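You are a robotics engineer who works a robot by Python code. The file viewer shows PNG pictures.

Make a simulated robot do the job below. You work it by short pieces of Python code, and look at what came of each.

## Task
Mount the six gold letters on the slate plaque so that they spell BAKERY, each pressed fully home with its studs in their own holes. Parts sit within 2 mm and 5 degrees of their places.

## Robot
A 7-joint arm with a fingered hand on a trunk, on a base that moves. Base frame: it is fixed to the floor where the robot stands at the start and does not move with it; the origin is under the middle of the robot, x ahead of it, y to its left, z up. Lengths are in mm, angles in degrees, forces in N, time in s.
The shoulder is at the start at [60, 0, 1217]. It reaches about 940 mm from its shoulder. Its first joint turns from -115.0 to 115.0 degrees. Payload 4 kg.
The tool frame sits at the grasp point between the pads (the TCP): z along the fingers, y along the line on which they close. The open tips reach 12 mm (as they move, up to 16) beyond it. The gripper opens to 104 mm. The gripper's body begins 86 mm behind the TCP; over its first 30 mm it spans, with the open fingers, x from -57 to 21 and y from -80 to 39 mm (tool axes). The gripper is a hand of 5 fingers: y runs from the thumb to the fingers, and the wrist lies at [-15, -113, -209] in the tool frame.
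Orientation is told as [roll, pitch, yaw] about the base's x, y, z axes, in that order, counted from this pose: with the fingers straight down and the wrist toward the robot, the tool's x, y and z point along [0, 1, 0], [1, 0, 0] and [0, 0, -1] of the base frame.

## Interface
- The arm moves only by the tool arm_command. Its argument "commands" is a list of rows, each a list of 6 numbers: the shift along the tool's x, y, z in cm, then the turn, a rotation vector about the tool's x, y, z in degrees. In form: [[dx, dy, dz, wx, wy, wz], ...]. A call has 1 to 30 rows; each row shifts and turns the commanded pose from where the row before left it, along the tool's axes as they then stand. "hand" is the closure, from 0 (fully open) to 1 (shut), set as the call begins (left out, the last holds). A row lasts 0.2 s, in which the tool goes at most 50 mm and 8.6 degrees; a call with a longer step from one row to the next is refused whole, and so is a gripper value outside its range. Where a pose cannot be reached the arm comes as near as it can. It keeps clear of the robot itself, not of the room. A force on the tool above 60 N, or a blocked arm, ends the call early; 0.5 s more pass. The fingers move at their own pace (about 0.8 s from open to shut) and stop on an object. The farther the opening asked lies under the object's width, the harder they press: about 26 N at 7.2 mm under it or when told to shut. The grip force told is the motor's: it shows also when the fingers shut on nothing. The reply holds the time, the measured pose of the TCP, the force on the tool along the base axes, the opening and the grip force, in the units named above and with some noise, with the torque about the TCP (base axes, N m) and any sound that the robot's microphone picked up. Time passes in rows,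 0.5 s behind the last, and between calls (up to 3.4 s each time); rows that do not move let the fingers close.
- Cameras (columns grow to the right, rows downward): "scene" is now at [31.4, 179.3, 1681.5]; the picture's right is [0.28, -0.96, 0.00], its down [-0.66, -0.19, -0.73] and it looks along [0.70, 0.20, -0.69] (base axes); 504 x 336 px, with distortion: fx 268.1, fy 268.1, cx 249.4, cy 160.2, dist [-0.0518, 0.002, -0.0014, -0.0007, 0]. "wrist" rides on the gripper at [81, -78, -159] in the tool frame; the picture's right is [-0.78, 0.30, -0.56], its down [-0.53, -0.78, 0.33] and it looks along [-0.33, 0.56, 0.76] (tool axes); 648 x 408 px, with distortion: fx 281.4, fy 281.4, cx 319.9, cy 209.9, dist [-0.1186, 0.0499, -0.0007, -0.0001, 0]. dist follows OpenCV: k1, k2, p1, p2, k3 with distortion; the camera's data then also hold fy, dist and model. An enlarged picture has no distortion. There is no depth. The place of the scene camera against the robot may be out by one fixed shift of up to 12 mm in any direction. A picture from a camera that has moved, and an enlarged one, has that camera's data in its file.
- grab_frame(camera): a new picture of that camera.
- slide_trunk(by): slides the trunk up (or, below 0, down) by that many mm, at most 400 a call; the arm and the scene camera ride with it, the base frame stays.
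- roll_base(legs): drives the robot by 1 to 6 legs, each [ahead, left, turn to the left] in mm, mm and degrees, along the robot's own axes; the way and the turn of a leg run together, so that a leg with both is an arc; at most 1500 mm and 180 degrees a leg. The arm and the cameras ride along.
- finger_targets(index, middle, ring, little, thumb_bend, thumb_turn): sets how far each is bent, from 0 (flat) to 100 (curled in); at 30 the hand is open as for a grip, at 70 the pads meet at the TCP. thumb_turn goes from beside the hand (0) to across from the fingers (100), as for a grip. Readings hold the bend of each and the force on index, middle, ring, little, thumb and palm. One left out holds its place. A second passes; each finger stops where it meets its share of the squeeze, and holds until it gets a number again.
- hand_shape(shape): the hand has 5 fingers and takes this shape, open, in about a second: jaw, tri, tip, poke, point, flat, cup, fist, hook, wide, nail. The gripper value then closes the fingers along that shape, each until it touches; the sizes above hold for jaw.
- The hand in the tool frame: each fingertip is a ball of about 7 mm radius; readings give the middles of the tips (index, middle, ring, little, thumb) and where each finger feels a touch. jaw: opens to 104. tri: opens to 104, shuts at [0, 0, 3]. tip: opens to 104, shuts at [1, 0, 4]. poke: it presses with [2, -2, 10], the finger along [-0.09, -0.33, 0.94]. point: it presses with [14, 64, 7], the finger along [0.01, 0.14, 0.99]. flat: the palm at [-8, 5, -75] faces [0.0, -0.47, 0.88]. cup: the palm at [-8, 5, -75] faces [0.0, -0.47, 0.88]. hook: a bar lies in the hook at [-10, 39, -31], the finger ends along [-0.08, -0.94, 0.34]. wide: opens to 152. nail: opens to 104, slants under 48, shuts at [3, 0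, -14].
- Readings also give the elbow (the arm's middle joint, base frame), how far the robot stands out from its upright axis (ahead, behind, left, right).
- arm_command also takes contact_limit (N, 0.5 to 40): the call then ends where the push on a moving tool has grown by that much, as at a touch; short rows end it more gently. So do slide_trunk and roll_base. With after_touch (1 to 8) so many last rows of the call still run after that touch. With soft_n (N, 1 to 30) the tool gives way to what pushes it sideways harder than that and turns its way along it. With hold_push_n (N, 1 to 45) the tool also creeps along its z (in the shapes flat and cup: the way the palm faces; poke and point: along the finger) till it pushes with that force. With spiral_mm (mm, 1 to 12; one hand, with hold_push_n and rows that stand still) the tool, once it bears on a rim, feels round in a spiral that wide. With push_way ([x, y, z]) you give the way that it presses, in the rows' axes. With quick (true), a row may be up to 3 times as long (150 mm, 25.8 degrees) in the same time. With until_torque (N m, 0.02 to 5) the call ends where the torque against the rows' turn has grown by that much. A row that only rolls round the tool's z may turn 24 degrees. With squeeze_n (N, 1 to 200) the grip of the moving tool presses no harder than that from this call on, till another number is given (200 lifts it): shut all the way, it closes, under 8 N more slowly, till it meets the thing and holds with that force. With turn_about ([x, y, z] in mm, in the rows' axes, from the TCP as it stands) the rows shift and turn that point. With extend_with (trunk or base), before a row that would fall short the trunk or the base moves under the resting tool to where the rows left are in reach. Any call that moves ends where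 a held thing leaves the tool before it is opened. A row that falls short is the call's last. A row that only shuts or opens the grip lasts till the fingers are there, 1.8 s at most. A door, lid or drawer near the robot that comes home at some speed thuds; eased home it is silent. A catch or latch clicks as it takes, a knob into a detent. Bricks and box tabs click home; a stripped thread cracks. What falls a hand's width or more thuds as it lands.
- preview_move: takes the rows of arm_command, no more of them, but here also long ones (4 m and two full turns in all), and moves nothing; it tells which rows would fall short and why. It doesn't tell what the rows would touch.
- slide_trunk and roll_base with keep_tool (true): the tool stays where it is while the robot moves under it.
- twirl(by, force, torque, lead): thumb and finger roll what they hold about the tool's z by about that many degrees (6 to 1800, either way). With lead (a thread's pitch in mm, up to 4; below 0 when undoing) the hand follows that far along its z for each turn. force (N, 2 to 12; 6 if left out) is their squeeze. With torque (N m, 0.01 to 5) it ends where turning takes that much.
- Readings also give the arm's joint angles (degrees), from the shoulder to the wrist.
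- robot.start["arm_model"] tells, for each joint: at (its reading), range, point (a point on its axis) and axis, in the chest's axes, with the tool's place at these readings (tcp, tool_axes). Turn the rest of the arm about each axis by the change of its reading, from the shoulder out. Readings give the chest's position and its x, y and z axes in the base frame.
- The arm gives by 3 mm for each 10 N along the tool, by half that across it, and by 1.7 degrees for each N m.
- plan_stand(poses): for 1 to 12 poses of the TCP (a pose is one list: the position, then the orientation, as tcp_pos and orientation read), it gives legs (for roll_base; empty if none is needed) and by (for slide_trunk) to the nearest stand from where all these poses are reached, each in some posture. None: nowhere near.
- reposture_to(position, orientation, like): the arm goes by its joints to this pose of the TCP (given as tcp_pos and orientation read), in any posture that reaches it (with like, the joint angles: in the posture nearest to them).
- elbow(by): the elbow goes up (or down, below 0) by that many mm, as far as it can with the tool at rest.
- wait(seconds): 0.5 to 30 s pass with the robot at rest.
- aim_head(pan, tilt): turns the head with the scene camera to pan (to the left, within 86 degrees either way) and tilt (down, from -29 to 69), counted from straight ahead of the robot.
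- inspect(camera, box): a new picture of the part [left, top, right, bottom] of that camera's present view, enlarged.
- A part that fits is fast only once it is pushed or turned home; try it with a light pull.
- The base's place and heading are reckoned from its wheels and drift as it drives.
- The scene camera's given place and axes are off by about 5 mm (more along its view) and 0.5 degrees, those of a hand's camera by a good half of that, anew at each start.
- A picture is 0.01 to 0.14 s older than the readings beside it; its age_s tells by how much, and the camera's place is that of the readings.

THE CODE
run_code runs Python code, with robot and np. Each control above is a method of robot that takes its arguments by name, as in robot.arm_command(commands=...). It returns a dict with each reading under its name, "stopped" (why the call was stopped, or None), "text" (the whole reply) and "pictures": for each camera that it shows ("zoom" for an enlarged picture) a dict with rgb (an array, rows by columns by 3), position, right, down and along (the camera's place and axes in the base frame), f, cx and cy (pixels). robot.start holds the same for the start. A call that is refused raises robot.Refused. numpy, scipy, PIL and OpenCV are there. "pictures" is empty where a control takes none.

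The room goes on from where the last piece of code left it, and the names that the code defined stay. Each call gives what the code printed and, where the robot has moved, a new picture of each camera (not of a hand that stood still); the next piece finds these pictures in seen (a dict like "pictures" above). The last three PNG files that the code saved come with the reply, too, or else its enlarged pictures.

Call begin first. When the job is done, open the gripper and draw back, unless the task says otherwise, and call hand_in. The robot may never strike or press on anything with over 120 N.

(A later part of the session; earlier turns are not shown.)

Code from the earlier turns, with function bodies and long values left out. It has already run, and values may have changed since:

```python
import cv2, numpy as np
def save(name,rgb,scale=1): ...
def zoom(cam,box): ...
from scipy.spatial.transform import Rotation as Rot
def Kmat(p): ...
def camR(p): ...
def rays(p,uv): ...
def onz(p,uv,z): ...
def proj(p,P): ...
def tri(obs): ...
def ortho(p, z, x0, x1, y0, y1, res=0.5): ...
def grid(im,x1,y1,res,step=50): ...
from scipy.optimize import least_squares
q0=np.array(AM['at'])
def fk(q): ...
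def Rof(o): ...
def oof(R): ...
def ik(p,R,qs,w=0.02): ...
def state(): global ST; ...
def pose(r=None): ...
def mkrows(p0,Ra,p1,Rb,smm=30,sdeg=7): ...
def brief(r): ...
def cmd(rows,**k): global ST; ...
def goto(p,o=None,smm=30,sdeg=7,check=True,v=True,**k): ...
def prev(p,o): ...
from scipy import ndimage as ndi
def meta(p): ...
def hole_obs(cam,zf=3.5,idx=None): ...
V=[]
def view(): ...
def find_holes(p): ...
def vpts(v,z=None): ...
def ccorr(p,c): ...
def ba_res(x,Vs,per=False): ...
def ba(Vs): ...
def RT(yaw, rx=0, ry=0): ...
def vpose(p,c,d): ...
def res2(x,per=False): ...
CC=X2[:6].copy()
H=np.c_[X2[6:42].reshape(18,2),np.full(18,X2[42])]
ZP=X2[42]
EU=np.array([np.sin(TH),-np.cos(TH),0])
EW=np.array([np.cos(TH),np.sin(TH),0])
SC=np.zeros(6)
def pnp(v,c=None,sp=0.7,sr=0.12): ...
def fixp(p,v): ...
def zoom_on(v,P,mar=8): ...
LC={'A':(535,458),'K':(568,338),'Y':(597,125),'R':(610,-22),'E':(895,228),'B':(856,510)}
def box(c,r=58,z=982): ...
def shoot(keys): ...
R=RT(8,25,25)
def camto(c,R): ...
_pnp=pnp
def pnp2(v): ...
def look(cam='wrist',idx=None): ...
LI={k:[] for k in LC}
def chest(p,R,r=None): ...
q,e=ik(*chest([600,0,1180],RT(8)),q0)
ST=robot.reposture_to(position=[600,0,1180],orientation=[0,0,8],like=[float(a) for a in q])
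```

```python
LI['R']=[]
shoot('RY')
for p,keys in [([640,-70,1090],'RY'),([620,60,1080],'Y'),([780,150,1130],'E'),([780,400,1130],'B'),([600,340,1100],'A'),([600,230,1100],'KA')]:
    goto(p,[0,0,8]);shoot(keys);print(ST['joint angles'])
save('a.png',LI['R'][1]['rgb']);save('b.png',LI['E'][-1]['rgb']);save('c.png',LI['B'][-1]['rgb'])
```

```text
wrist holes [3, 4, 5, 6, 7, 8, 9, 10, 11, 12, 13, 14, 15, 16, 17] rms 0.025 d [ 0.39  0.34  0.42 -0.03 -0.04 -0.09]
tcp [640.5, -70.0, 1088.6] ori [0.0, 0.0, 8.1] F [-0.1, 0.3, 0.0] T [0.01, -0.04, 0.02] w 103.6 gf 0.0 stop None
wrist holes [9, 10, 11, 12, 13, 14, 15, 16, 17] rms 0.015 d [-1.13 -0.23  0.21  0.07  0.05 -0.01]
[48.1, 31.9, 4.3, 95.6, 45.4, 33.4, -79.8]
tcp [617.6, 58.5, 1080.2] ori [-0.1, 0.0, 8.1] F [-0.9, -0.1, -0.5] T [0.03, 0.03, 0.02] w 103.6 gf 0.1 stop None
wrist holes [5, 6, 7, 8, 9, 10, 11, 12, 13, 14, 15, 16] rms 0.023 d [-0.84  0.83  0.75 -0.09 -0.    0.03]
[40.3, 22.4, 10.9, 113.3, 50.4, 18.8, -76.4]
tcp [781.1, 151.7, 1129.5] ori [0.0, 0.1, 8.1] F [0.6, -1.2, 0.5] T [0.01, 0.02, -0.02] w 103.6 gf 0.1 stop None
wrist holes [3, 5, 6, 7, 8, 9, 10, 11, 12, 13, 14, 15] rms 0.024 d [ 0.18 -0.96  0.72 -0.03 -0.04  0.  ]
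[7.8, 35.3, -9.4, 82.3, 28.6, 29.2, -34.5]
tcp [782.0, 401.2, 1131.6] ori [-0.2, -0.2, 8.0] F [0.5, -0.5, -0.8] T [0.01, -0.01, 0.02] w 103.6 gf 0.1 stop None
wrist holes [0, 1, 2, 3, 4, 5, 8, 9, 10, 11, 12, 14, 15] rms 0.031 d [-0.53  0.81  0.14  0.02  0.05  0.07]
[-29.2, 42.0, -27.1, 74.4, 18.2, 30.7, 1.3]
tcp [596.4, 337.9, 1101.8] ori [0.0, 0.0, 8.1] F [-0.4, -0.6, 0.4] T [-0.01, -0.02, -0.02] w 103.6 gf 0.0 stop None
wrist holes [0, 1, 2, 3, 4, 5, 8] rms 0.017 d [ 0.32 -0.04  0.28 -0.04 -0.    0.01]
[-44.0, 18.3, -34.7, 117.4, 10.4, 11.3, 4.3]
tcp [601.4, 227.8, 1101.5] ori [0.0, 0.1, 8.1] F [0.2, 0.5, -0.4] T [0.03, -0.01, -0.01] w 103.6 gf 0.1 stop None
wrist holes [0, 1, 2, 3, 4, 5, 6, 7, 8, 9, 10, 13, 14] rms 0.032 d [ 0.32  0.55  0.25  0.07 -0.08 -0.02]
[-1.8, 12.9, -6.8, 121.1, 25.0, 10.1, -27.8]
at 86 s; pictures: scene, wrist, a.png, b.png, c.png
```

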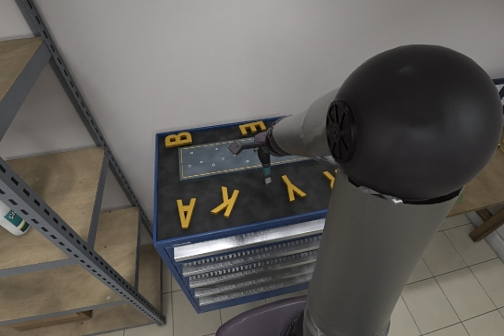

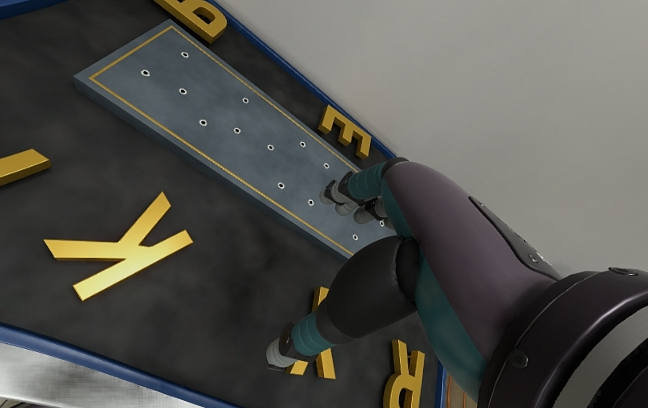

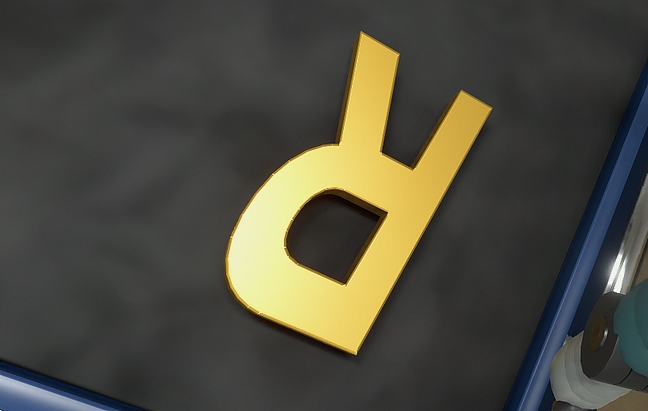

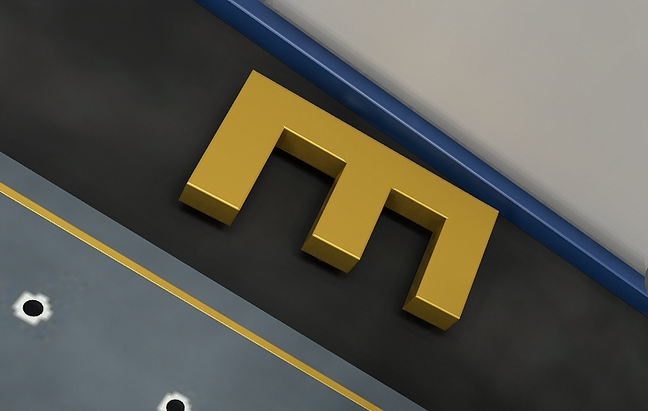

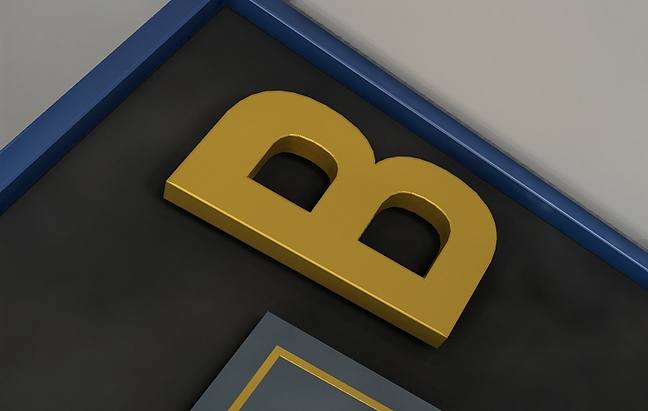

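```python
import pickle
def gold(rgb):
    g=rgb.astype(np.float32);r,gg,b=g[...,0],g[...,1],g[...,2]
    return (r-b)/(r+12)
for k in LI: print(k,[np.round(z['position']).tolist() for z in LI[k]])
def orthoL(z,k,zz,res=0.2,r=65):
    c=LC[k];return ortho(z,zz,c[0]-r,c[0]+r,c[1]-r,c[1]+r,res)
ims=[orthoL(LI['E'][i],'E',982) for i in (0,3)]
ims2=[orthoL(LI['K'][i],'K',982) for i in (0,1)]
save('a.png',np.vstack([np.hstack(ims),np.hstack(ims2)]))
```

```text
A [[643.0, 387.0, 1290.0], [639.0, 250.0, 1284.0], [512.0, 404.0, 1259.0], [515.0, 295.0, 1258.0]]
K [[639.0, 250.0, 1284.0], [670.0, 37.0, 1287.0], [515.0, 295.0, 1258.0]]
Y [[670.0, 37.0, 1287.0], [678.0, -4.0, 1285.0], [513.0, 66.0, 1337.0], [554.0, -5.0, 1246.0], [532.0, 125.0, 1236.0]]
R [[513.0, 66.0, 1337.0], [554.0, -5.0, 1246.0]]
E [[643.0, 387.0, 1290.0], [639.0, 250.0, 1284.0], [670.0, 37.0, 1287.0], [696.0, 218.0, 1286.0]]
B [[643.0, 387.0, 1290.0], [695.0, 467.0, 1288.0]]
at 86 s; pictures: a.png
```

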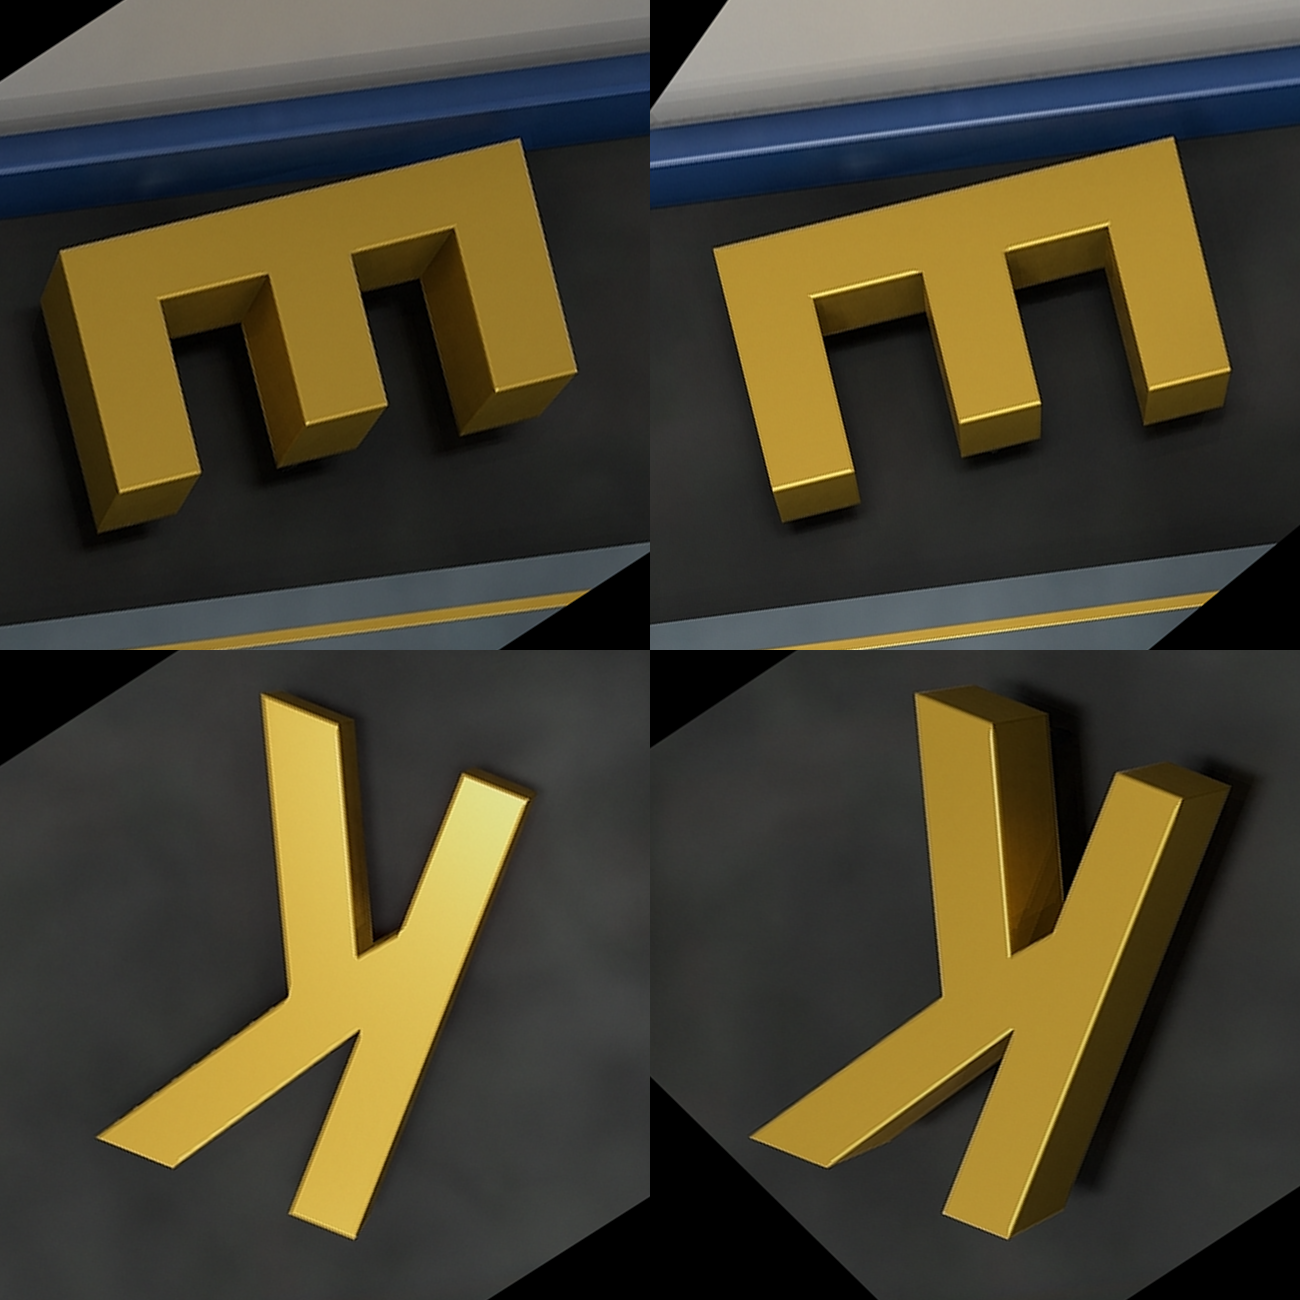

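```python
def goldm(rgb):
    g=cv2.GaussianBlur(rgb.astype(np.float32),(0,0),0.6);r,gg,b=g[...,0],g[...,1],g[...,2]
    return ((r-b)>0.33*r+4)&(r>gg*0.97)&(r>22)
def carve(k,imgs,z0=969.5,z1=981.0,res=0.1,r=68):
    c=LC[k];M=None
    for z in imgs:
        m=goldm(z['rgb'])|(z['rgb'].min(2)>170)
        q=dict(z);q['rgb']=(~m).astype(np.uint8)*255
        for zz in (z0,(z0+z1)/2,z1):
            o=ortho(q,zz,c[0]-r,c[0]+r,c[1]-r,c[1]+r,res)<128
            M=o if M is None else M&o
    lab,n=ndi.label(ndi.binary_opening(M,iterations=3));sz=ndi.sum(M,lab,range(1,n+1));M=lab==1+np.argmax(sz)
    cs,hi=cv2.findContours(M.astype(np.uint8),cv2.RETR_CCOMP,cv2.CHAIN_APPROX_NONE)
    polys=[]
    for cc in cs:
        if cv2.contourArea(cc)*res*res<15: continue
        a=cv2.approxPolyDP(cc,(0.35 if k in 'BR' else 0.9)/res,True)[:,0].astype(float)
        polys.append(np.c_[c[0]+r-a[:,1]*res,c[1]+r-a[:,0]*res])
    return M,polys
USE={'A':[0,1,2],'K':[0,1,2],'Y':[0,1,2,3,4],'R':[0,1],'E':[0,1,3],'B':[0,1]}
PW={};tiles=[]
for k in 'BAKERY':
    M,PW[k]=carve(k,[LI[k][i] for i in USE[k]]);print(k,[len(p) for p in PW[k]])
    im=orthoL(LI[k][USE[k][-1]],k,981,0.3,68).copy();c=LC[k]
    for p in PW[k]:
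        px=np.c_[(c[1]+68-p[:,1])/0.3,(c[0]+68-p[:,0])/0.3]
        cv2.polylines(im,[(px*16).astype(np.int32)],True,(255,0,0),1,cv2.LINE_AA,4)
        for a in px: cv2.circle(im,tuple(int(round(b)) for b in a),2,(0,255,255),-1)
    tiles.append(im)
save('a.png',np.vstack([np.hstack(tiles[:3]),np.hstack(tiles[3:])]))
```

```text
B [33, 17, 16]
A [10, 4]
K [35]
E [15]
R [92]
Y [10]
at 86 s; pictures: a.png
```

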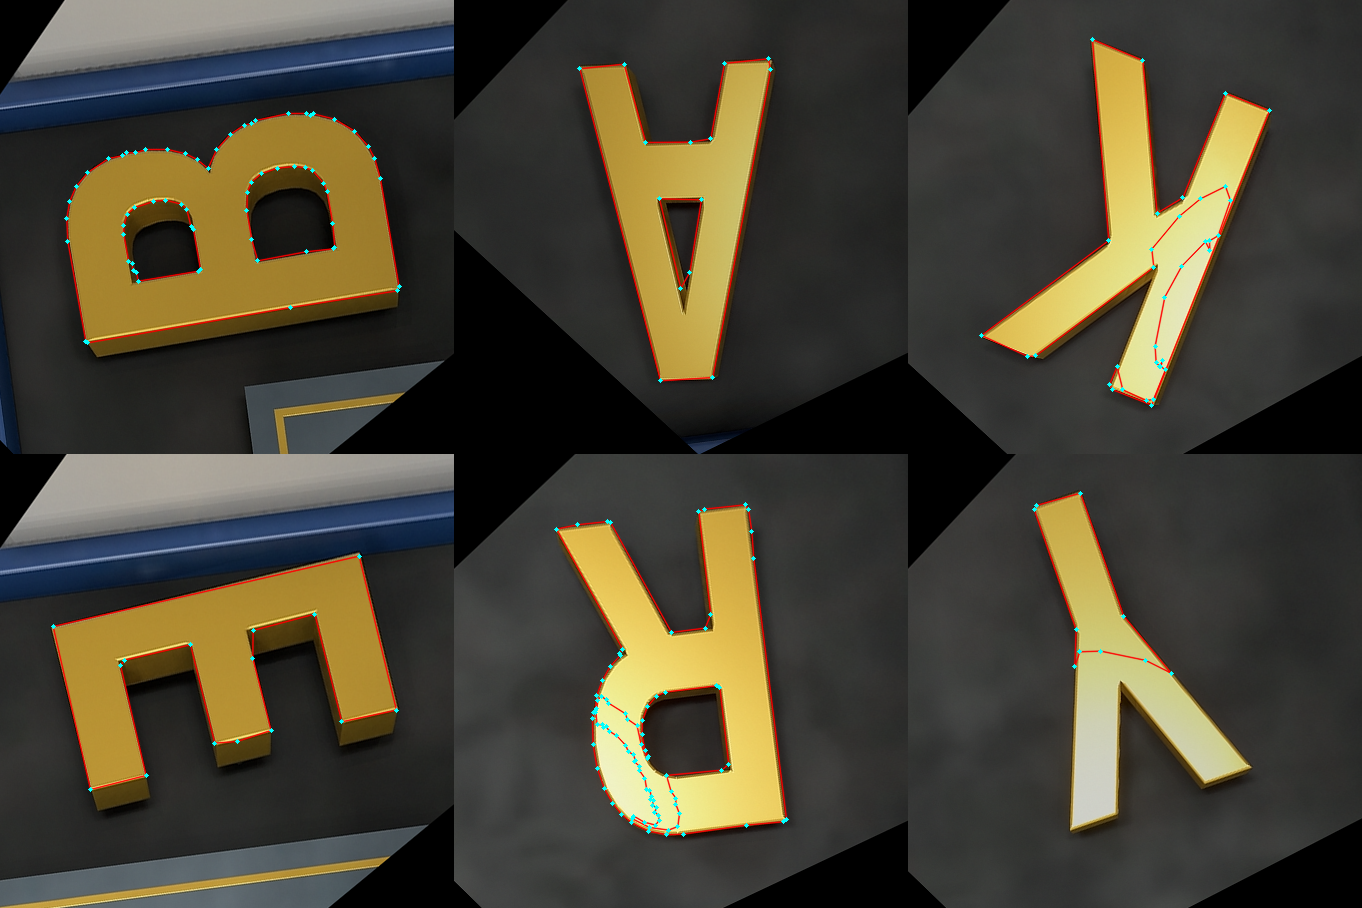

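```python
def goldm(rgb):
    g=cv2.GaussianBlur(rgb.astype(np.float32),(0,0),0.6);r,gg,b=g[...,0],g[...,1],g[...,2]
    return (((r-b)>0.33*r+4)&(r>gg*0.9)&(r>22))|((r>150)&(r>b+10))
def tp(k,pts):
    i='BAKERY'.index(k);p=np.array(pts,float)-[454*(i%3),454*(i//3)];c=LC[k]
    return np.c_[c[0]+68-p[:,1]*0.3,c[1]+68-p[:,0]*0.3]
PW['A']=[tp('A',[(580,68),(625,65),(646,143),(711,141),(724,63),(770,60),(713,378),(661,380)]),tp('A',[(660,199),(702,199),(684,312)])]
PW['K']=[tp('K',[(1092,40),(1142,60),(1157,214),(1183,198),(1226,93),(1269,110),(1153,405),(1110,388),(1157,266),(1036,358),(981,335),(1109,241)])]
PW['E']=[tp('E',[(53,626),(359,554),(397,710),(342,721),(316,611),(249,628),(272,730),(215,743),(191,643),(119,660),(147,775),(91,789)])]
PW['Y']=[tp('Y',[(1035,508),(1080,493),(1123,616),(1251,768),(1203,784),(1120,682),(1117,814),(1071,829),(1077,630)])]
PW['R']=[tp('R',[(557,529),(609,522),(671,633),(713,628),(699,511),(746,506),(786,820),(685,833),(662,834),(643,829),(627,818),(613,803),(602,780),(596,755),(594,730),(597,703),(603,682),(613,665),(625,654)]),
         tp('R',[(719,686),(730,769),(675,777),(660,772),(649,760),(642,742),(641,720),(647,704),(657,695),(668,692)])]
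PW['B']=[tp('B',[(86,342),(68,241),(67,215),(70,198),(77,185),(88,172),(105,160),(124,153),(146,149),(168,150),(186,154),(199,161),(209,169),(216,151),(230,135),(247,124),(267,117),(290,113),(313,114),(335,120),(354,131),(368,146),(375,160),(380,178),(399,288)]),
         tp('B',[(135,282),(124,235),(125,218),(134,207),(153,200),(168,199),(180,202),(189,211),(193,226),(200,270)]),
         tp('B',[(257,261),(246,208),(248,190),(255,177),(275,168),(296,164),(312,169),(323,181),(327,194),(335,248)])]
def sdf(polys,P):
    sh=P.shape[:-1];P=P.reshape(-1,2)
    A=np.vstack(polys);B=np.vstack([np.roll(p,-1,0) for p in polys]);D=B-A
    dx=P[:,None,0]-A[None,:,0];dy=P[:,None,1]-A[None,:,1]
    t=np.clip((dx*D[:,0]+dy*D[:,1])/(D**2).sum(1),0,1)
    d=np.sqrt(((dx-t*D[:,0])**2+(dy-t*D[:,1])**2).min(1))
    cond=(dy<0)!=(P[:,None,1]<B[None,:,1])
    with np.errstate(divide='ignore',invalid='ignore'):
        cr=cond&(dx<dy*D[:,0]/D[:,1])
    return np.where(cr.sum(1)%2==1,-d,d).reshape(sh)
def sil_points(p,step=2):
    rgb=p['rgb'].astype(np.float32);m=goldm(p['rgb'])
    m=ndi.binary_opening(ndi.binary_closing(m,iterations=1),iterations=1)
    cs,_=cv2.findContours(m.astype(np.uint8),cv2.RETR_LIST,cv2.CHAIN_APPROX_NONE)
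    cs=[c[::step,0] for c in cs if len(c)>30]
    if not cs: return np.zeros((0,2)),np.zeros((0,3))
    pts=np.vstack(cs).astype(float);h,w=m.shape
    pts=pts[(pts[:,0]>6)&(pts[:,0]<w-7)&(pts[:,1]>6)&(pts[:,1]<h-7)]
    sm=ndi.gaussian_filter(m.astype(float),2);gy,gx=np.gradient(sm)
    n=-np.c_[gx[pts[:,1].astype(int),pts[:,0].astype(int)],gy[pts[:,1].astype(int),pts[:,0].astype(int)]];n/=np.linalg.norm(n,axis=1)[:,None]+1e-9
    ts=np.arange(-3,4.01,0.25);S=pts[:,None]+ts[None,:,None]*n[:,None]
    Y=rgb[...,0]
    pr=ndi.map_coordinates(Y,[S[...,1],S[...,0]],order=1)
    col=np.stack([ndi.map_coordinates(rgb[...,c],[S[:,-1,1],S[:,-1,0]],order=1) for c in range(3)],1)
    g=-(pr[:,4:]-pr[:,:-4]);tg=ts[2:-2]
    pr2=ndi.map_coordinates(rgb[...,0]-rgb[...,2],[S[...,1],S[...,0]],order=1);g2=-(pr2[:,4:]-pr2[:,:-4])
    g=np.where((g.max(1)>0.6*g2.max(1))[:,None],g,g2)
    i=(g*np.exp(-((tg-0.2)/2.5)**2)).argmax(1);wgt=np.clip(g-0.4*g[np.arange(len(g)),i][:,None],0,None)*(abs(tg[None]-tg[i][:,None])<=1.25)
    ok=wgt.sum(1)>8
    t=(wgt*tg).sum(1)/(wgt.sum(1)+1e-9)
    return (pts+t[:,None]*n)[ok],col[ok]
def silres(polys,o,v,z0,z1,n=5):
    zs=np.linspace(z0,z1,n);P=o[None,None,:2]+v[:,None,:2]*((zs[None]-o[2])/v[:,2:3])[...,None]
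    return sdf(polys,P).min(1)
FIT={}
for k in 'KYAERB':
    data=[]
    for i in USE[k]:
        z=LI[k][i];pts,col=sil_points(z);v=rays(z,pts);r_=silres(PW[k],z['position'],v,969.5,981)
        data.append((z['position'],v[abs(r_)<1.2]))
    sizes=np.cumsum([len(p) for p in PW[k]])[:-1];p0=np.vstack(PW[k]).ravel()
    def f(x):
        polys=np.split(x[2:].reshape(-1,2),sizes)
        return np.r_[np.concatenate([silres(polys,o,v,x[0],x[1],3) for o,v in data])/0.1,(x[2:]-p0)/0.5,(x[:2]-[969.5,981])/1]
    s=least_squares(f,np.r_[969.5,981,p0],loss='cauchy',f_scale=1.5,max_nfev=15)
    FIT[k]=s.x;print(k,s.x[:2],[len(d[1]) for d in data],np.median(abs(s.fun))*0.1)
```

```text
K [968.85 981.02] [538, 567, 643] 0.049554738831626366
Y [968.74 980.91] [414, 408, 390, 192, 424] 0.039233429818507616
A [968.81 980.99] [409, 410, 515] 0.031097426534790387
E [968.76 980.7 ] [560, 565, 518] 0.042368957672148856
R [968.61 980.48] [550, 566] 0.040982239968741035
B [968.8  980.87] [582, 576] 0.029574088336844797
at 86 s; pictures: none, as the robot has not moved
```

```python
for k in FIT:
    sizes=np.cumsum([len(p) for p in PW[k]])[:-1];PW[k]=np.split(FIT[k][2:].reshape(-1,2),sizes)
def ang(v): return np.degrees(np.arctan2(v[1],v[0]))
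up={'A':ang((PW['A'][0][0]-PW['A'][0][5]))+90,'K':ang(PW['K'][0][6]-PW['K'][0][5]),'E':ang(PW['E'][0][1]-PW['E'][0][0]),
    'Y':ang(PW['Y'][0][3]-PW['Y'][0][7])-90,'R':ang(PW['R'][0][6]-PW['R'][0][5]),'B':ang(PW['B'][0][0]-PW['B'][0][-1])}
print(up)
def Rz(a): return Rot.from_euler('z',a,degrees=True).as_matrix()
LP={};LT={}
for k in 'BAKERY':
    Rl=Rz(up[k]-90)  # letter x = right, y = up
    P=[p@Rl[:2,:2] for p in PW[k]];c=(P[0].min(0)+P[0].max(0))/2
    LP[k]=[p-c for p in P];LT[k]=(np.r_[Rl[:2,:2]@c,981.0],Rl)
    print(k,np.ptp(LP[k][0],axis=0),LT[k][0]);
    if k in 'AKEY': print([p.round(1).tolist() for p in LP[k]])
HP=np.c_[(H-H.mean(0))@EU,(H-H.mean(0))@EW];print(HP)
```

```text
{'A': np.float64(181.8247671874941), 'K': np.float64(158.43066251939194), 'E': np.float64(-76.28385099765727), 'Y': np.float64(-160.95602052504387), 'R': np.float64(-172.91351881224062), 'B': np.float64(99.50012293316978)}
B [57.07 95.13] [857.82 510.2  981.  ]
A [57.42 95.13] [536.61 458.09 981.  ]
[[[28.7, -47.6], [15.1, -47.5], [10.0, -23.8], [-9.9, -23.7], [-15.1, -47.6], [-28.7, -47.6], [-7.7, 47.6], [7.7, 47.4]], [[6.8, -7.2], [-7.0, -7.0], [-0.0, 26.3]]]
K [57.62 95.12] [569.5  341.87 981.  ]
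[[[28.8, -47.5], [12.3, -47.5], [-8.5, -5.8], [-14.6, -12.9], [-14.6, -47.6], [-28.8, -47.5], [-28.8, 47.5], [-14.7, 47.5], [-14.5, 7.7], [10.3, 47.6], [26.9, 47.5], [1.2, 7.1]]]
E [50.22 95.31] [898.1  228.51 981.  ]
[[[-25.1, -47.7], [-25.1, 47.6], [23.2, 47.7], [23.3, 30.7], [-10.7, 30.4], [-10.7, 9.0], [20.7, 9.1], [20.8, -7.9], [-10.6, -8.0], [-10.6, -30.5], [25.0, -30.6], [25.1, -47.6]]]
R [57.63 95.51] [611.94 -18.95 981.  ]
Y [57.86 95.2 ] [606.66 132.8  981.  ]
[[[7.3, -47.6], [-7.1, -47.6], [-7.2, -8.5], [-28.9, 47.6], [-13.9, 47.6], [-0.1, 10.2], [13.8, 47.6], [28.9, 47.6], [7.3, -8.5]]]
[[-207.39   37.27]
 [-217.41  -22.81]
 [-177.37  -12.8 ]
 [-117.33   37.26]
 [-137.35  -32.81]
 [-102.33  -12.79]
 [ -57.29   -2.78]
 [ -22.26   37.26]
 [ -22.25  -42.83]
 [  22.78   32.25]
 [  22.77  -37.82]
 [  57.8    -2.77]
 [ 102.85   27.26]
 [ 102.84  -42.84]
 [ 142.9     7.24]
 [ 182.98   37.25]
 [ 223.05   37.3 ]
 [ 203.02  -42.85]]
at 86 s; pictures: none, as the robot has not moved
```

```python
GRID=np.round((HP+[2.3,2.8])/5)*5
A_=np.c_[GRID,np.ones(18)];co=np.linalg.lstsq(A_,H[:,:2],rcond=None)[0];print(co,abs(A_@co-H[:,:2]).max())
EU=np.r_[co[0]/np.linalg.norm(co[0]),0];EW=np.cross([0,0,1],EU);PY=ang(EW);print(PY,np.linalg.norm(co[0]))
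STUD={};TG={}
for i,k in enumerate('BAKERY'):
    c=np.array([-195+80*i,0]);STUD[k]=(GRID[3*i:3*i+3]-c)*1.001;TG[k]=np.r_[np.r_[c,1]@co,ZP+12]
    print(k,STUD[k].round(0).tolist(),sdf(LP[k],STUD[k]),TG[k])
goto([720,330,1120],[0,0,8])
ST=robot.hand_shape(shape='tri')
robot.aim_head(pan=-5,tilt=42)
ims=[]
for h in (0,0.3,0.5,0.7,0.9):
    cmd([[0]*6]*4,hand=h);print(h,ST['width'],ST['bend'],ST['fingertips'])
    if h in(0,0.5,0.9):
        f=robot.grab_frame(camera='scene')['pictures']['scene'];uv=proj(f,np.array(ST['tcp_pos'])+[0,0,30])[0]
        ims.append(zoom('scene',[uv[0]-45,uv[1]-30,uv[0]+45,uv[1]+30])['rgb'][:330])
        save('w%d.png'%len(ims),robot.grab_frame(camera='wrist')['pictures']['wrist']['rgb'])
save('a.png',np.hstack(ims))
```

```text
[[  0.13  -0.99]
 [  0.99   0.13]
 [766.91 247.33]] 0.05306299308858797
7.430042904041113 1.0009578496961802
B [[-10.0, 40.0], [-20.0, -20.0], [20.0, -10.0]] [-7.51 -6.49 -6.62] [741.67 440.88 990.88]
A [[0.0, 40.0], [-20.0, -30.0], [15.0, -10.0]] [-7.42 -4.71 -5.25] [752.02 361.47 990.88]
K [[-20.0, 0.0], [15.0, 40.0], [15.0, -40.0]] [-8.79 -6.02 -5.76] [762.38 282.07 990.88]
E [[-20.0, 35.0], [-20.0, -35.0], [15.0, 0.0]] [-5.09 -5.09 -5.73] [772.73 202.66 990.88]
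R [[-20.0, 30.0], [-20.0, -40.0], [20.0, 10.0]] [-5.68 -5.66 -4.33] [783.09 123.26 990.88]
Y [[-20.0, 40.0], [20.0, 40.0], [0.0, -40.0]] [-5.57 -5.59 -7.1 ] [793.44  43.86 990.88]
tcp [723.3, 330.8, 1117.8] ori [0.2, -0.1, 8.0] F [-0.9, 0.6, -0.3] T [0.0, -0.01, 0.0] w 103.6 gf 0.2 stop None
0 101.9 [31.0, 30.0, 95.0, 96.0, 30.0, 97.0] [[8.0, 58.2, 2.3], [-9.6, 58.8, 4.4], [-23.9, -7.2, -54.8], [-37.1, -8.1, -61.0], [0.0, -60.5, 2.2]]
0.3 73.1 [42.0, 42.0, 95.0, 96.0, 42.0, 99.0] [[9.0, 44.3, 4.2], [-8.9, 42.5, 3.2], [-23.9, -7.2, -54.8], [-35.9, -7.5, -62.1], [0.2, -44.1, 3.2]]
0.5 51.0 [50.0, 50.0, 95.0, 96.0, 50.0, 100.0] [[9.6, 32.6, 3.8], [-8.8, 32.9, 2.3], [-23.9, -7.2, -54.8], [-36.4, -8.2, -60.8], [0.1, -32.9, 3.0]]
0.7 30.7 [58.0, 58.0, 95.0, 96.0, 58.0, 100.0] [[7.8, 22.1, 4.3], [-8.9, 21.6, 3.7], [-23.9, -7.2, -54.8], [-36.5, -8.4, -61.8], [-0.4, -23.6, 3.7]]
0.9 8.5 [66.0, 66.0, 95.0, 96.0, 67.0, 100.0] [[9.2, 11.9, 3.9], [-8.7, 12.3, 3.8], [-24.9, -7.7, -55.7], [-37.7, -7.6, -62.0], [0.3, -12.9, 2.5]]
at 97 s; pictures: scene, wrist, w2.png, w3.png, a.png
```

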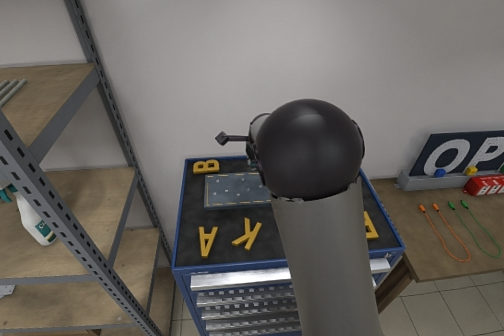

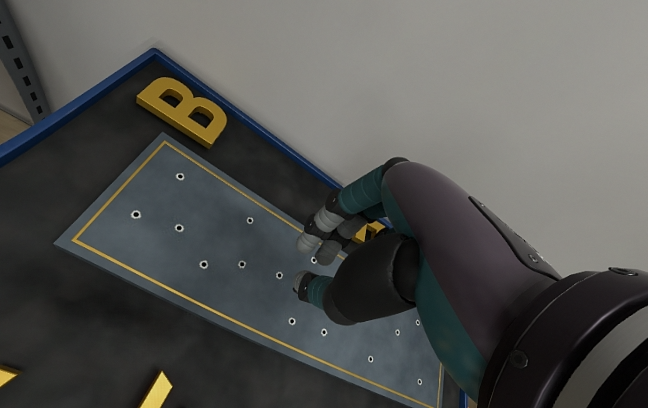

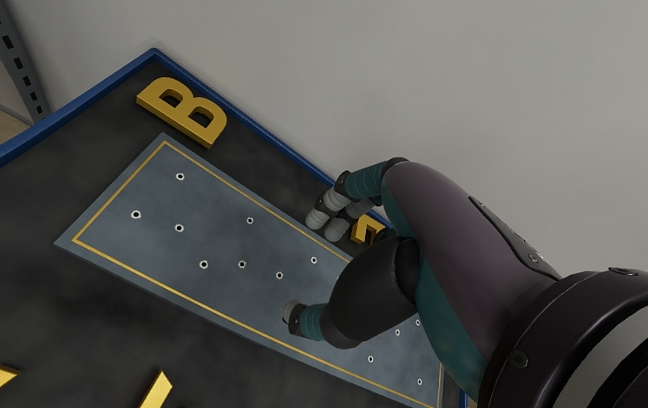

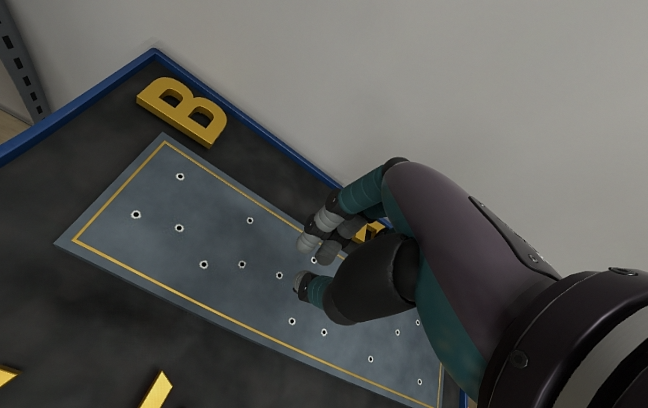

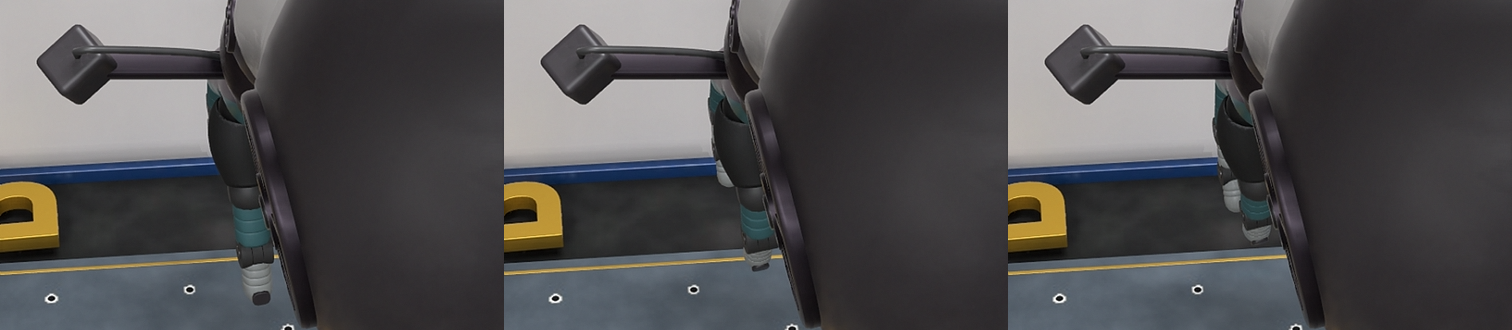

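```python
def silres6(k,t,Rl,o,v,n=4):
    ol=Rl.T@(o-t);vl=v@Rl
    return silres(LP[k],ol,vl,-12.2,0,n)
def fit_letter(k,imgs,t,Rl,sp=(5,5,3),sr=(3,3,5),gates=(4,1.5,0.6),verbose=True):
    data=[]
    for z in imgs:
        pts,col=sil_points(z);v=rays(z,pts);data.append((np.array(z['position']),v))
    x=np.zeros(6)
    def ps(x): return t+x[:3],Rot.from_rotvec(np.radians(x[3:])).as_matrix()@Rl
    for g in gates:
        tt,RR=ps(x);dd=[(o,v[abs(silres6(k,tt,RR,o,v))<g]) for o,v in data]
        def f(x):
            tt,RR=ps(x);return np.r_[np.concatenate([silres6(k,tt,RR,o,v) for o,v in dd])/(g/4),x[:3]/sp,x[3:]/sr]
        s=least_squares(f,x,loss='cauchy',f_scale=1,max_nfev=30);x=s.x
    tt,RR=ps(x)
    if verbose: print('fit',k,tt,'rpy',Rot.from_matrix(RR).as_euler('xyz',degrees=True),'n',[(len(a[1]),len(b[1])) for a,b in zip(dd,data)],'med',[round(float(np.median(abs(silres6(k,tt,RR,o,v)))),3) for o,v in dd if len(v)])
    return tt,RR
def lpts(k,t,Rl):
    P=LP[k][0];return np.vstack([np.c_[P,np.full(len(P),z)] for z in (0,-20)])@Rl.T+t
def overlay(z,k,t,Rl,sc=2):
    im=cv2.resize(z['rgb'],None,fx=sc,fy=sc,interpolation=cv2.INTER_CUBIC)
    def pp(P): return (((proj(z,P)+0.5)*sc-0.5)*16).astype(np.int32)
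    for p in LP[k]:
        cv2.polylines(im,[pp(np.c_[p,np.zeros(len(p))]@Rl.T+t)],True,(255,0,0),1,cv2.LINE_AA,4)
    for s_ in STUD[k]:
        a=pp(np.array([[*s_,-12],[*s_,-20]])@Rl.T+t);cv2.line(im,tuple(a[0].tolist()),tuple(a[1].tolist()),(0,255,0),1,cv2.LINE_AA,4)
    return im
# grasp: point in letter frame, heading of tool y in the letter frame, width
GR={'K':((-13.3,6.7),180,31)}
def grasp_pose(k,t,Rl,dz=-1.0):
    g,a,w=GR[k];yaw=ang(Rl[:,0])+a
    return t+Rl@np.array([*g,0])+[0,0,dz],(yaw+180)%360-180
def hw(w): return float(np.interp(w,[0,8.5,30.7,51,73.1,102],[1,.9,.7,.5,.3,0]))
def turn_to(yaw,p=None,step=6):
    # turn about the vertical the way that passes through the robot's front
    p0,Ra=pose();y0=oof(Ra)[2];p=p0 if p is None else np.array(p,float)
    n=int(max(1,np.ceil(abs(yaw-y0)/step),np.ceil(np.linalg.norm(p-p0)/25)));rows=[];Rp=Ra;pp=p0
    for i in range(1,n+1):
        Rn=Rof([0,0,y0+(yaw-y0)*i/n]);pn=p0+(p-p0)*i/n
        rows+=mkrows(pp,Rp,pn,Rn,50,8.5);pp,Rp=pn,Rn
    r=cmd(rows);print(brief(r),'q',r['joint angles'],'elbow',r['elbow']);return r
cmd([[0]*6]*2,hand=hw(48))
p,yaw=grasp_pose('K',*LT['K']);print(p,yaw)
turn_to(-60,[720,300,1110]);turn_to(yaw,p+[0,0,60])
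```

```text
[558.38 331.96 980.  ] -111.56933748060806
tcp [718.7, 301.3, 1111.0] ori [0.1, 0.0, -59.8] F [-0.3, 0.4, -0.3] T [-0.01, -0.01, 0.0] w 48.2 gf 0.1 stop None q [-52.2, 57.3, -66.0, 79.0, 17.6, 57.2, 66.8] elbow [307.2, 431.6, 1402.0]
tcp [556.6, 329.7, 1040.3] ori [0.2, -0.4, -111.8] F [-0.2, -0.3, 0.6] T [0.0, -0.01, -0.01] w 48.2 gf 0.0 stop None q [-65.7, 66.1, -70.6, 88.8, 28.3, 84.6, 111.9] elbow [254.4, 487.8, 1353.1]
at 103 s; pictures: scene, wrist
```

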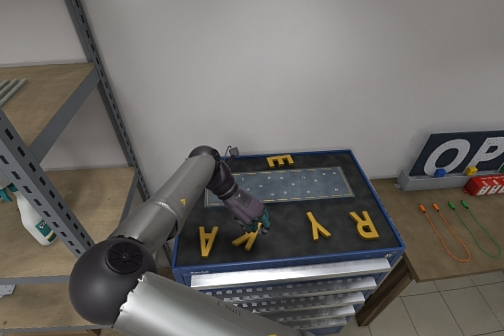

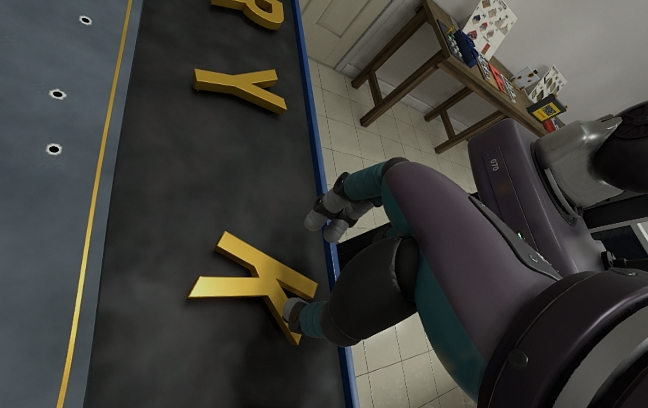

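```python
# camera in the tool frame, averaged over the calibration views
os_=[];Rs=[]
for v in V:
    o,Rc=ccorr(v['full'],CC);p_,R_=np.array(v['st']['tcp_pos']),Rof(v['st']['orientation']);os_.append(R_.T@(o-p_));Rs.append(R_.T@Rc)
OCT=np.mean(os_,0);RCT=Rot.from_matrix(np.array(Rs)).mean().as_matrix();print(OCT,np.std(os_,0))
def tool_of(v):
    Rt=v['R']@RCT.T;return v['o']-Rt@OCT,Rt
def raw_view(cam='wrist'):
    v=dict(cam=cam,full=robot.grab_frame(camera=cam)['pictures'][cam],obs={});v['o'],v['R']=ccorr(v['full'],CC if cam=='wrist' else SC);return v
def tips(v):
    pt,Rt=tool_of(v);return np.array(ST['fingertips'])[[0,1,4]]@Rt.T+pt
def move_by(dp,dR=None,smm=10,sdeg=5,**k):
    p0,Ra=pose();Rb=Ra if dR is None else dR@Ra
    r=cmd(mkrows(p0,Ra,p0+np.array(dp,float),Rb,smm,sdeg),**k);print(brief(r));return r
def hover_fix(k,h):
    state();v=raw_view();z=zoom_on(v,lpts(k,*LT[k]));t,Rl=fit_letter(k,[z],*LT[k],sp=(3,3,1),sr=(.3,.3,3))
    p,yaw=grasp_pose(k,t,Rl);pt,Rt=tool_of(v);print('goal',p,yaw,'tool',pt,oof(Rt))
    return p+[0,0,h]-pt,Rof([0,0,yaw])@Rt.T,(t,Rl,z)
dp,dR,(t,Rl,z)=hover_fix('K',18)
move_by(dp,dR)
dp,dR,(t,Rl,z)=hover_fix('K',18)
print(dp,(tips(raw_view())-t)@Rl)
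save('a.png',overlay(z,'K',t,Rl))
```

```text
[  77.82  -76.44 -156.71] [0.91 0.93 0.88]
fit K [568.4  343.26 981.11] rpy [-0.12 -0.36 68.4 ] n [(592, 768)] med [0.034]
goal [557.28 333.36 980.02] -111.59813034235151 tool [ 556.99  331.89 1040.74] [   0.08   -0.4  -111.79]
tcp [557.7, 333.5, 997.0] ori [0.0, 0.0, -111.8] F [0.9, -0.4, 0.2] T [-0.01, -0.04, -0.01] w 48.2 gf 0.1 stop None
fit K [569.5  341.87 981.  ] rpy [ 0.    0.   68.43] n [(0, 324)] med []
goal [558.38 331.96 980.  ] -111.56933748060806 tool [556.26 333.5  998.39] [  -0.15    0.01 -111.75]
[ 2.12 -1.54 -0.39] [[-44.47   0.35  13.86]
 [-44.42  17.95  13.71]
 [ 19.56   8.85  14.5 ]]
at 106 s; pictures: scene, wrist, a.png
```

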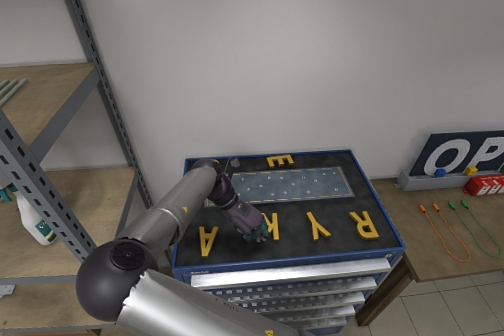

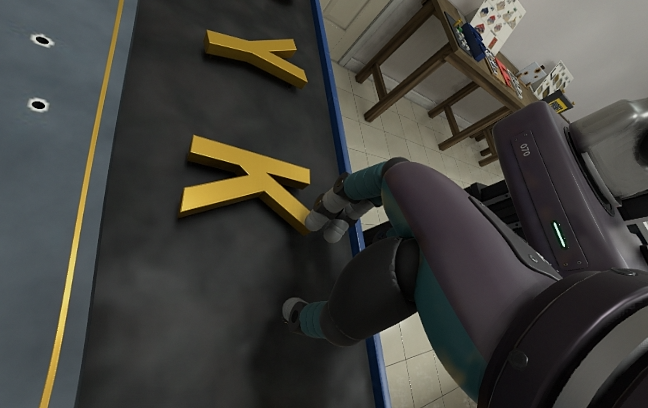

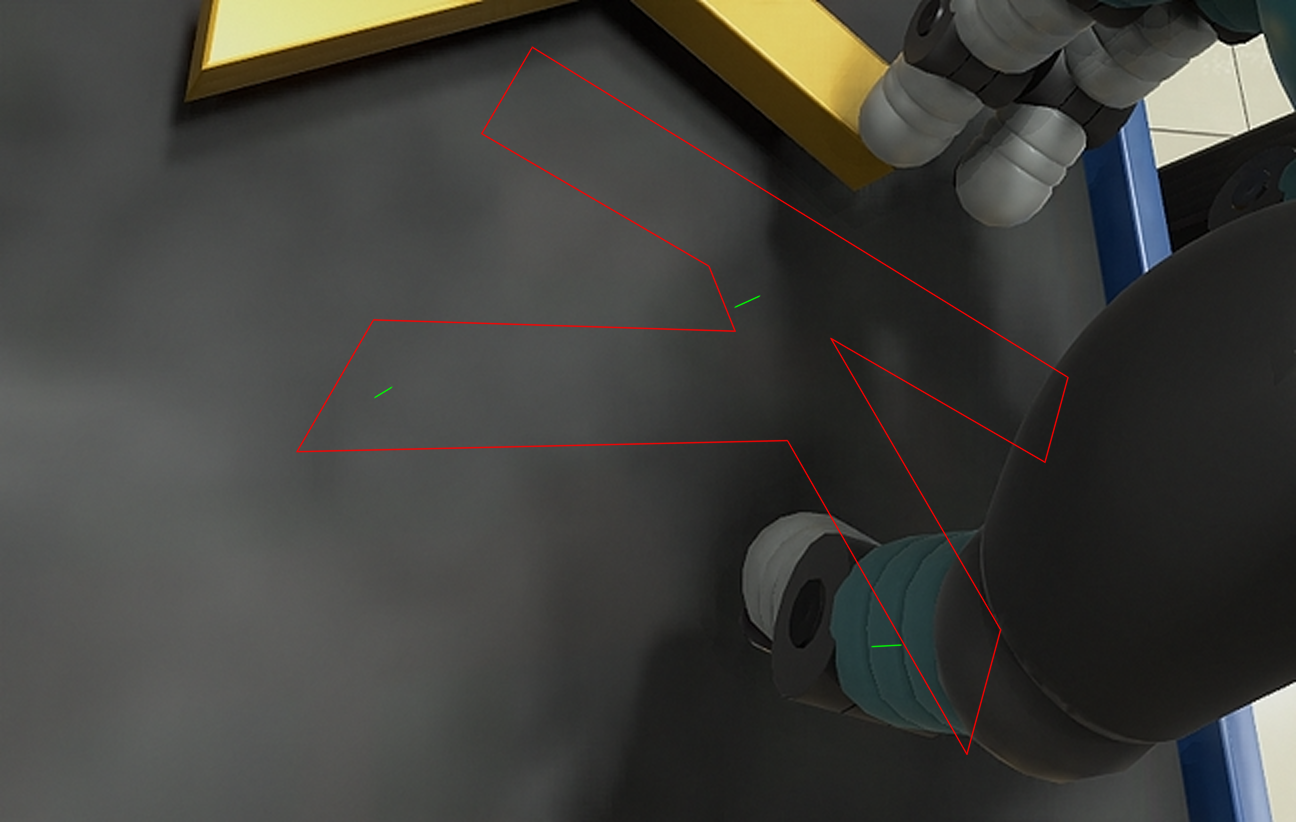

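```python
print(ST['text'])
v=look()
z=fixp(zoom('wrist',[150,100,380,245]),v)
o=ortho(z,981,500,660,200,400,0.25);save('a.png',grid(o,660,400,0.25,20))
f=robot.grab_frame(camera='scene')['pictures']['scene']
save('b.png',zoom('scene',[225,195,315,255])['rgb'],2)
save('c.png',z['rgb'],2)
```

```text
t: 106.2
tcp_pos: [557.8, 333.6, 997.0]
orientation: [0.0, 0.0, -111.7]
ft_force: [0.1, 0.4, 0.8]
mean force: [0.3, -0.11, -0.24]
wrist_torque: [0.05, -0.02, -0.01]
width: 48.2
gripper_force: 0.1
shape: tri
bend: [51.0, 51.0, 95.0, 96.0, 52.0, 100.0]
finger forces: [0.1, 0.1, 0.0, 0.0, 0.0, 0.0]
fingertips: [[9.0, 31.8, 3.5], [-8.6, 31.8, 3.7], [-24.9, -7.7, -55.7], [-37.7, -7.6, -62.0], [0.3, -32.2, 2.9]]
joint angles: [-64.4, 69.4, -67.0, 89.0, 31.2, 80.9, 113.0]
elbow: [258.5, 490.2, 1334.8]
trunk travel left (down, up): [-793.0, 197.0]
robot x, y, heading: [99.1, 169.4, 7.9]
stands out: [566.0, 276.0, 375.0, 276.0]
chest position: [101.6, 172.3, 1211.7]
chest axes: [[0.9909, 0.1342, -0.0014], [-0.1342, 0.9909, -0.0019], [0.0011, 0.002, 1.0]]
head pan, tilt: [-5.1, 41.9]
wrist holes [8, 10] rms 0.007 d [ 1.58 -1.41  0.02 -0.01 -0.08  0.04]
at 106 s; pictures: a.png, b.png, c.png
```

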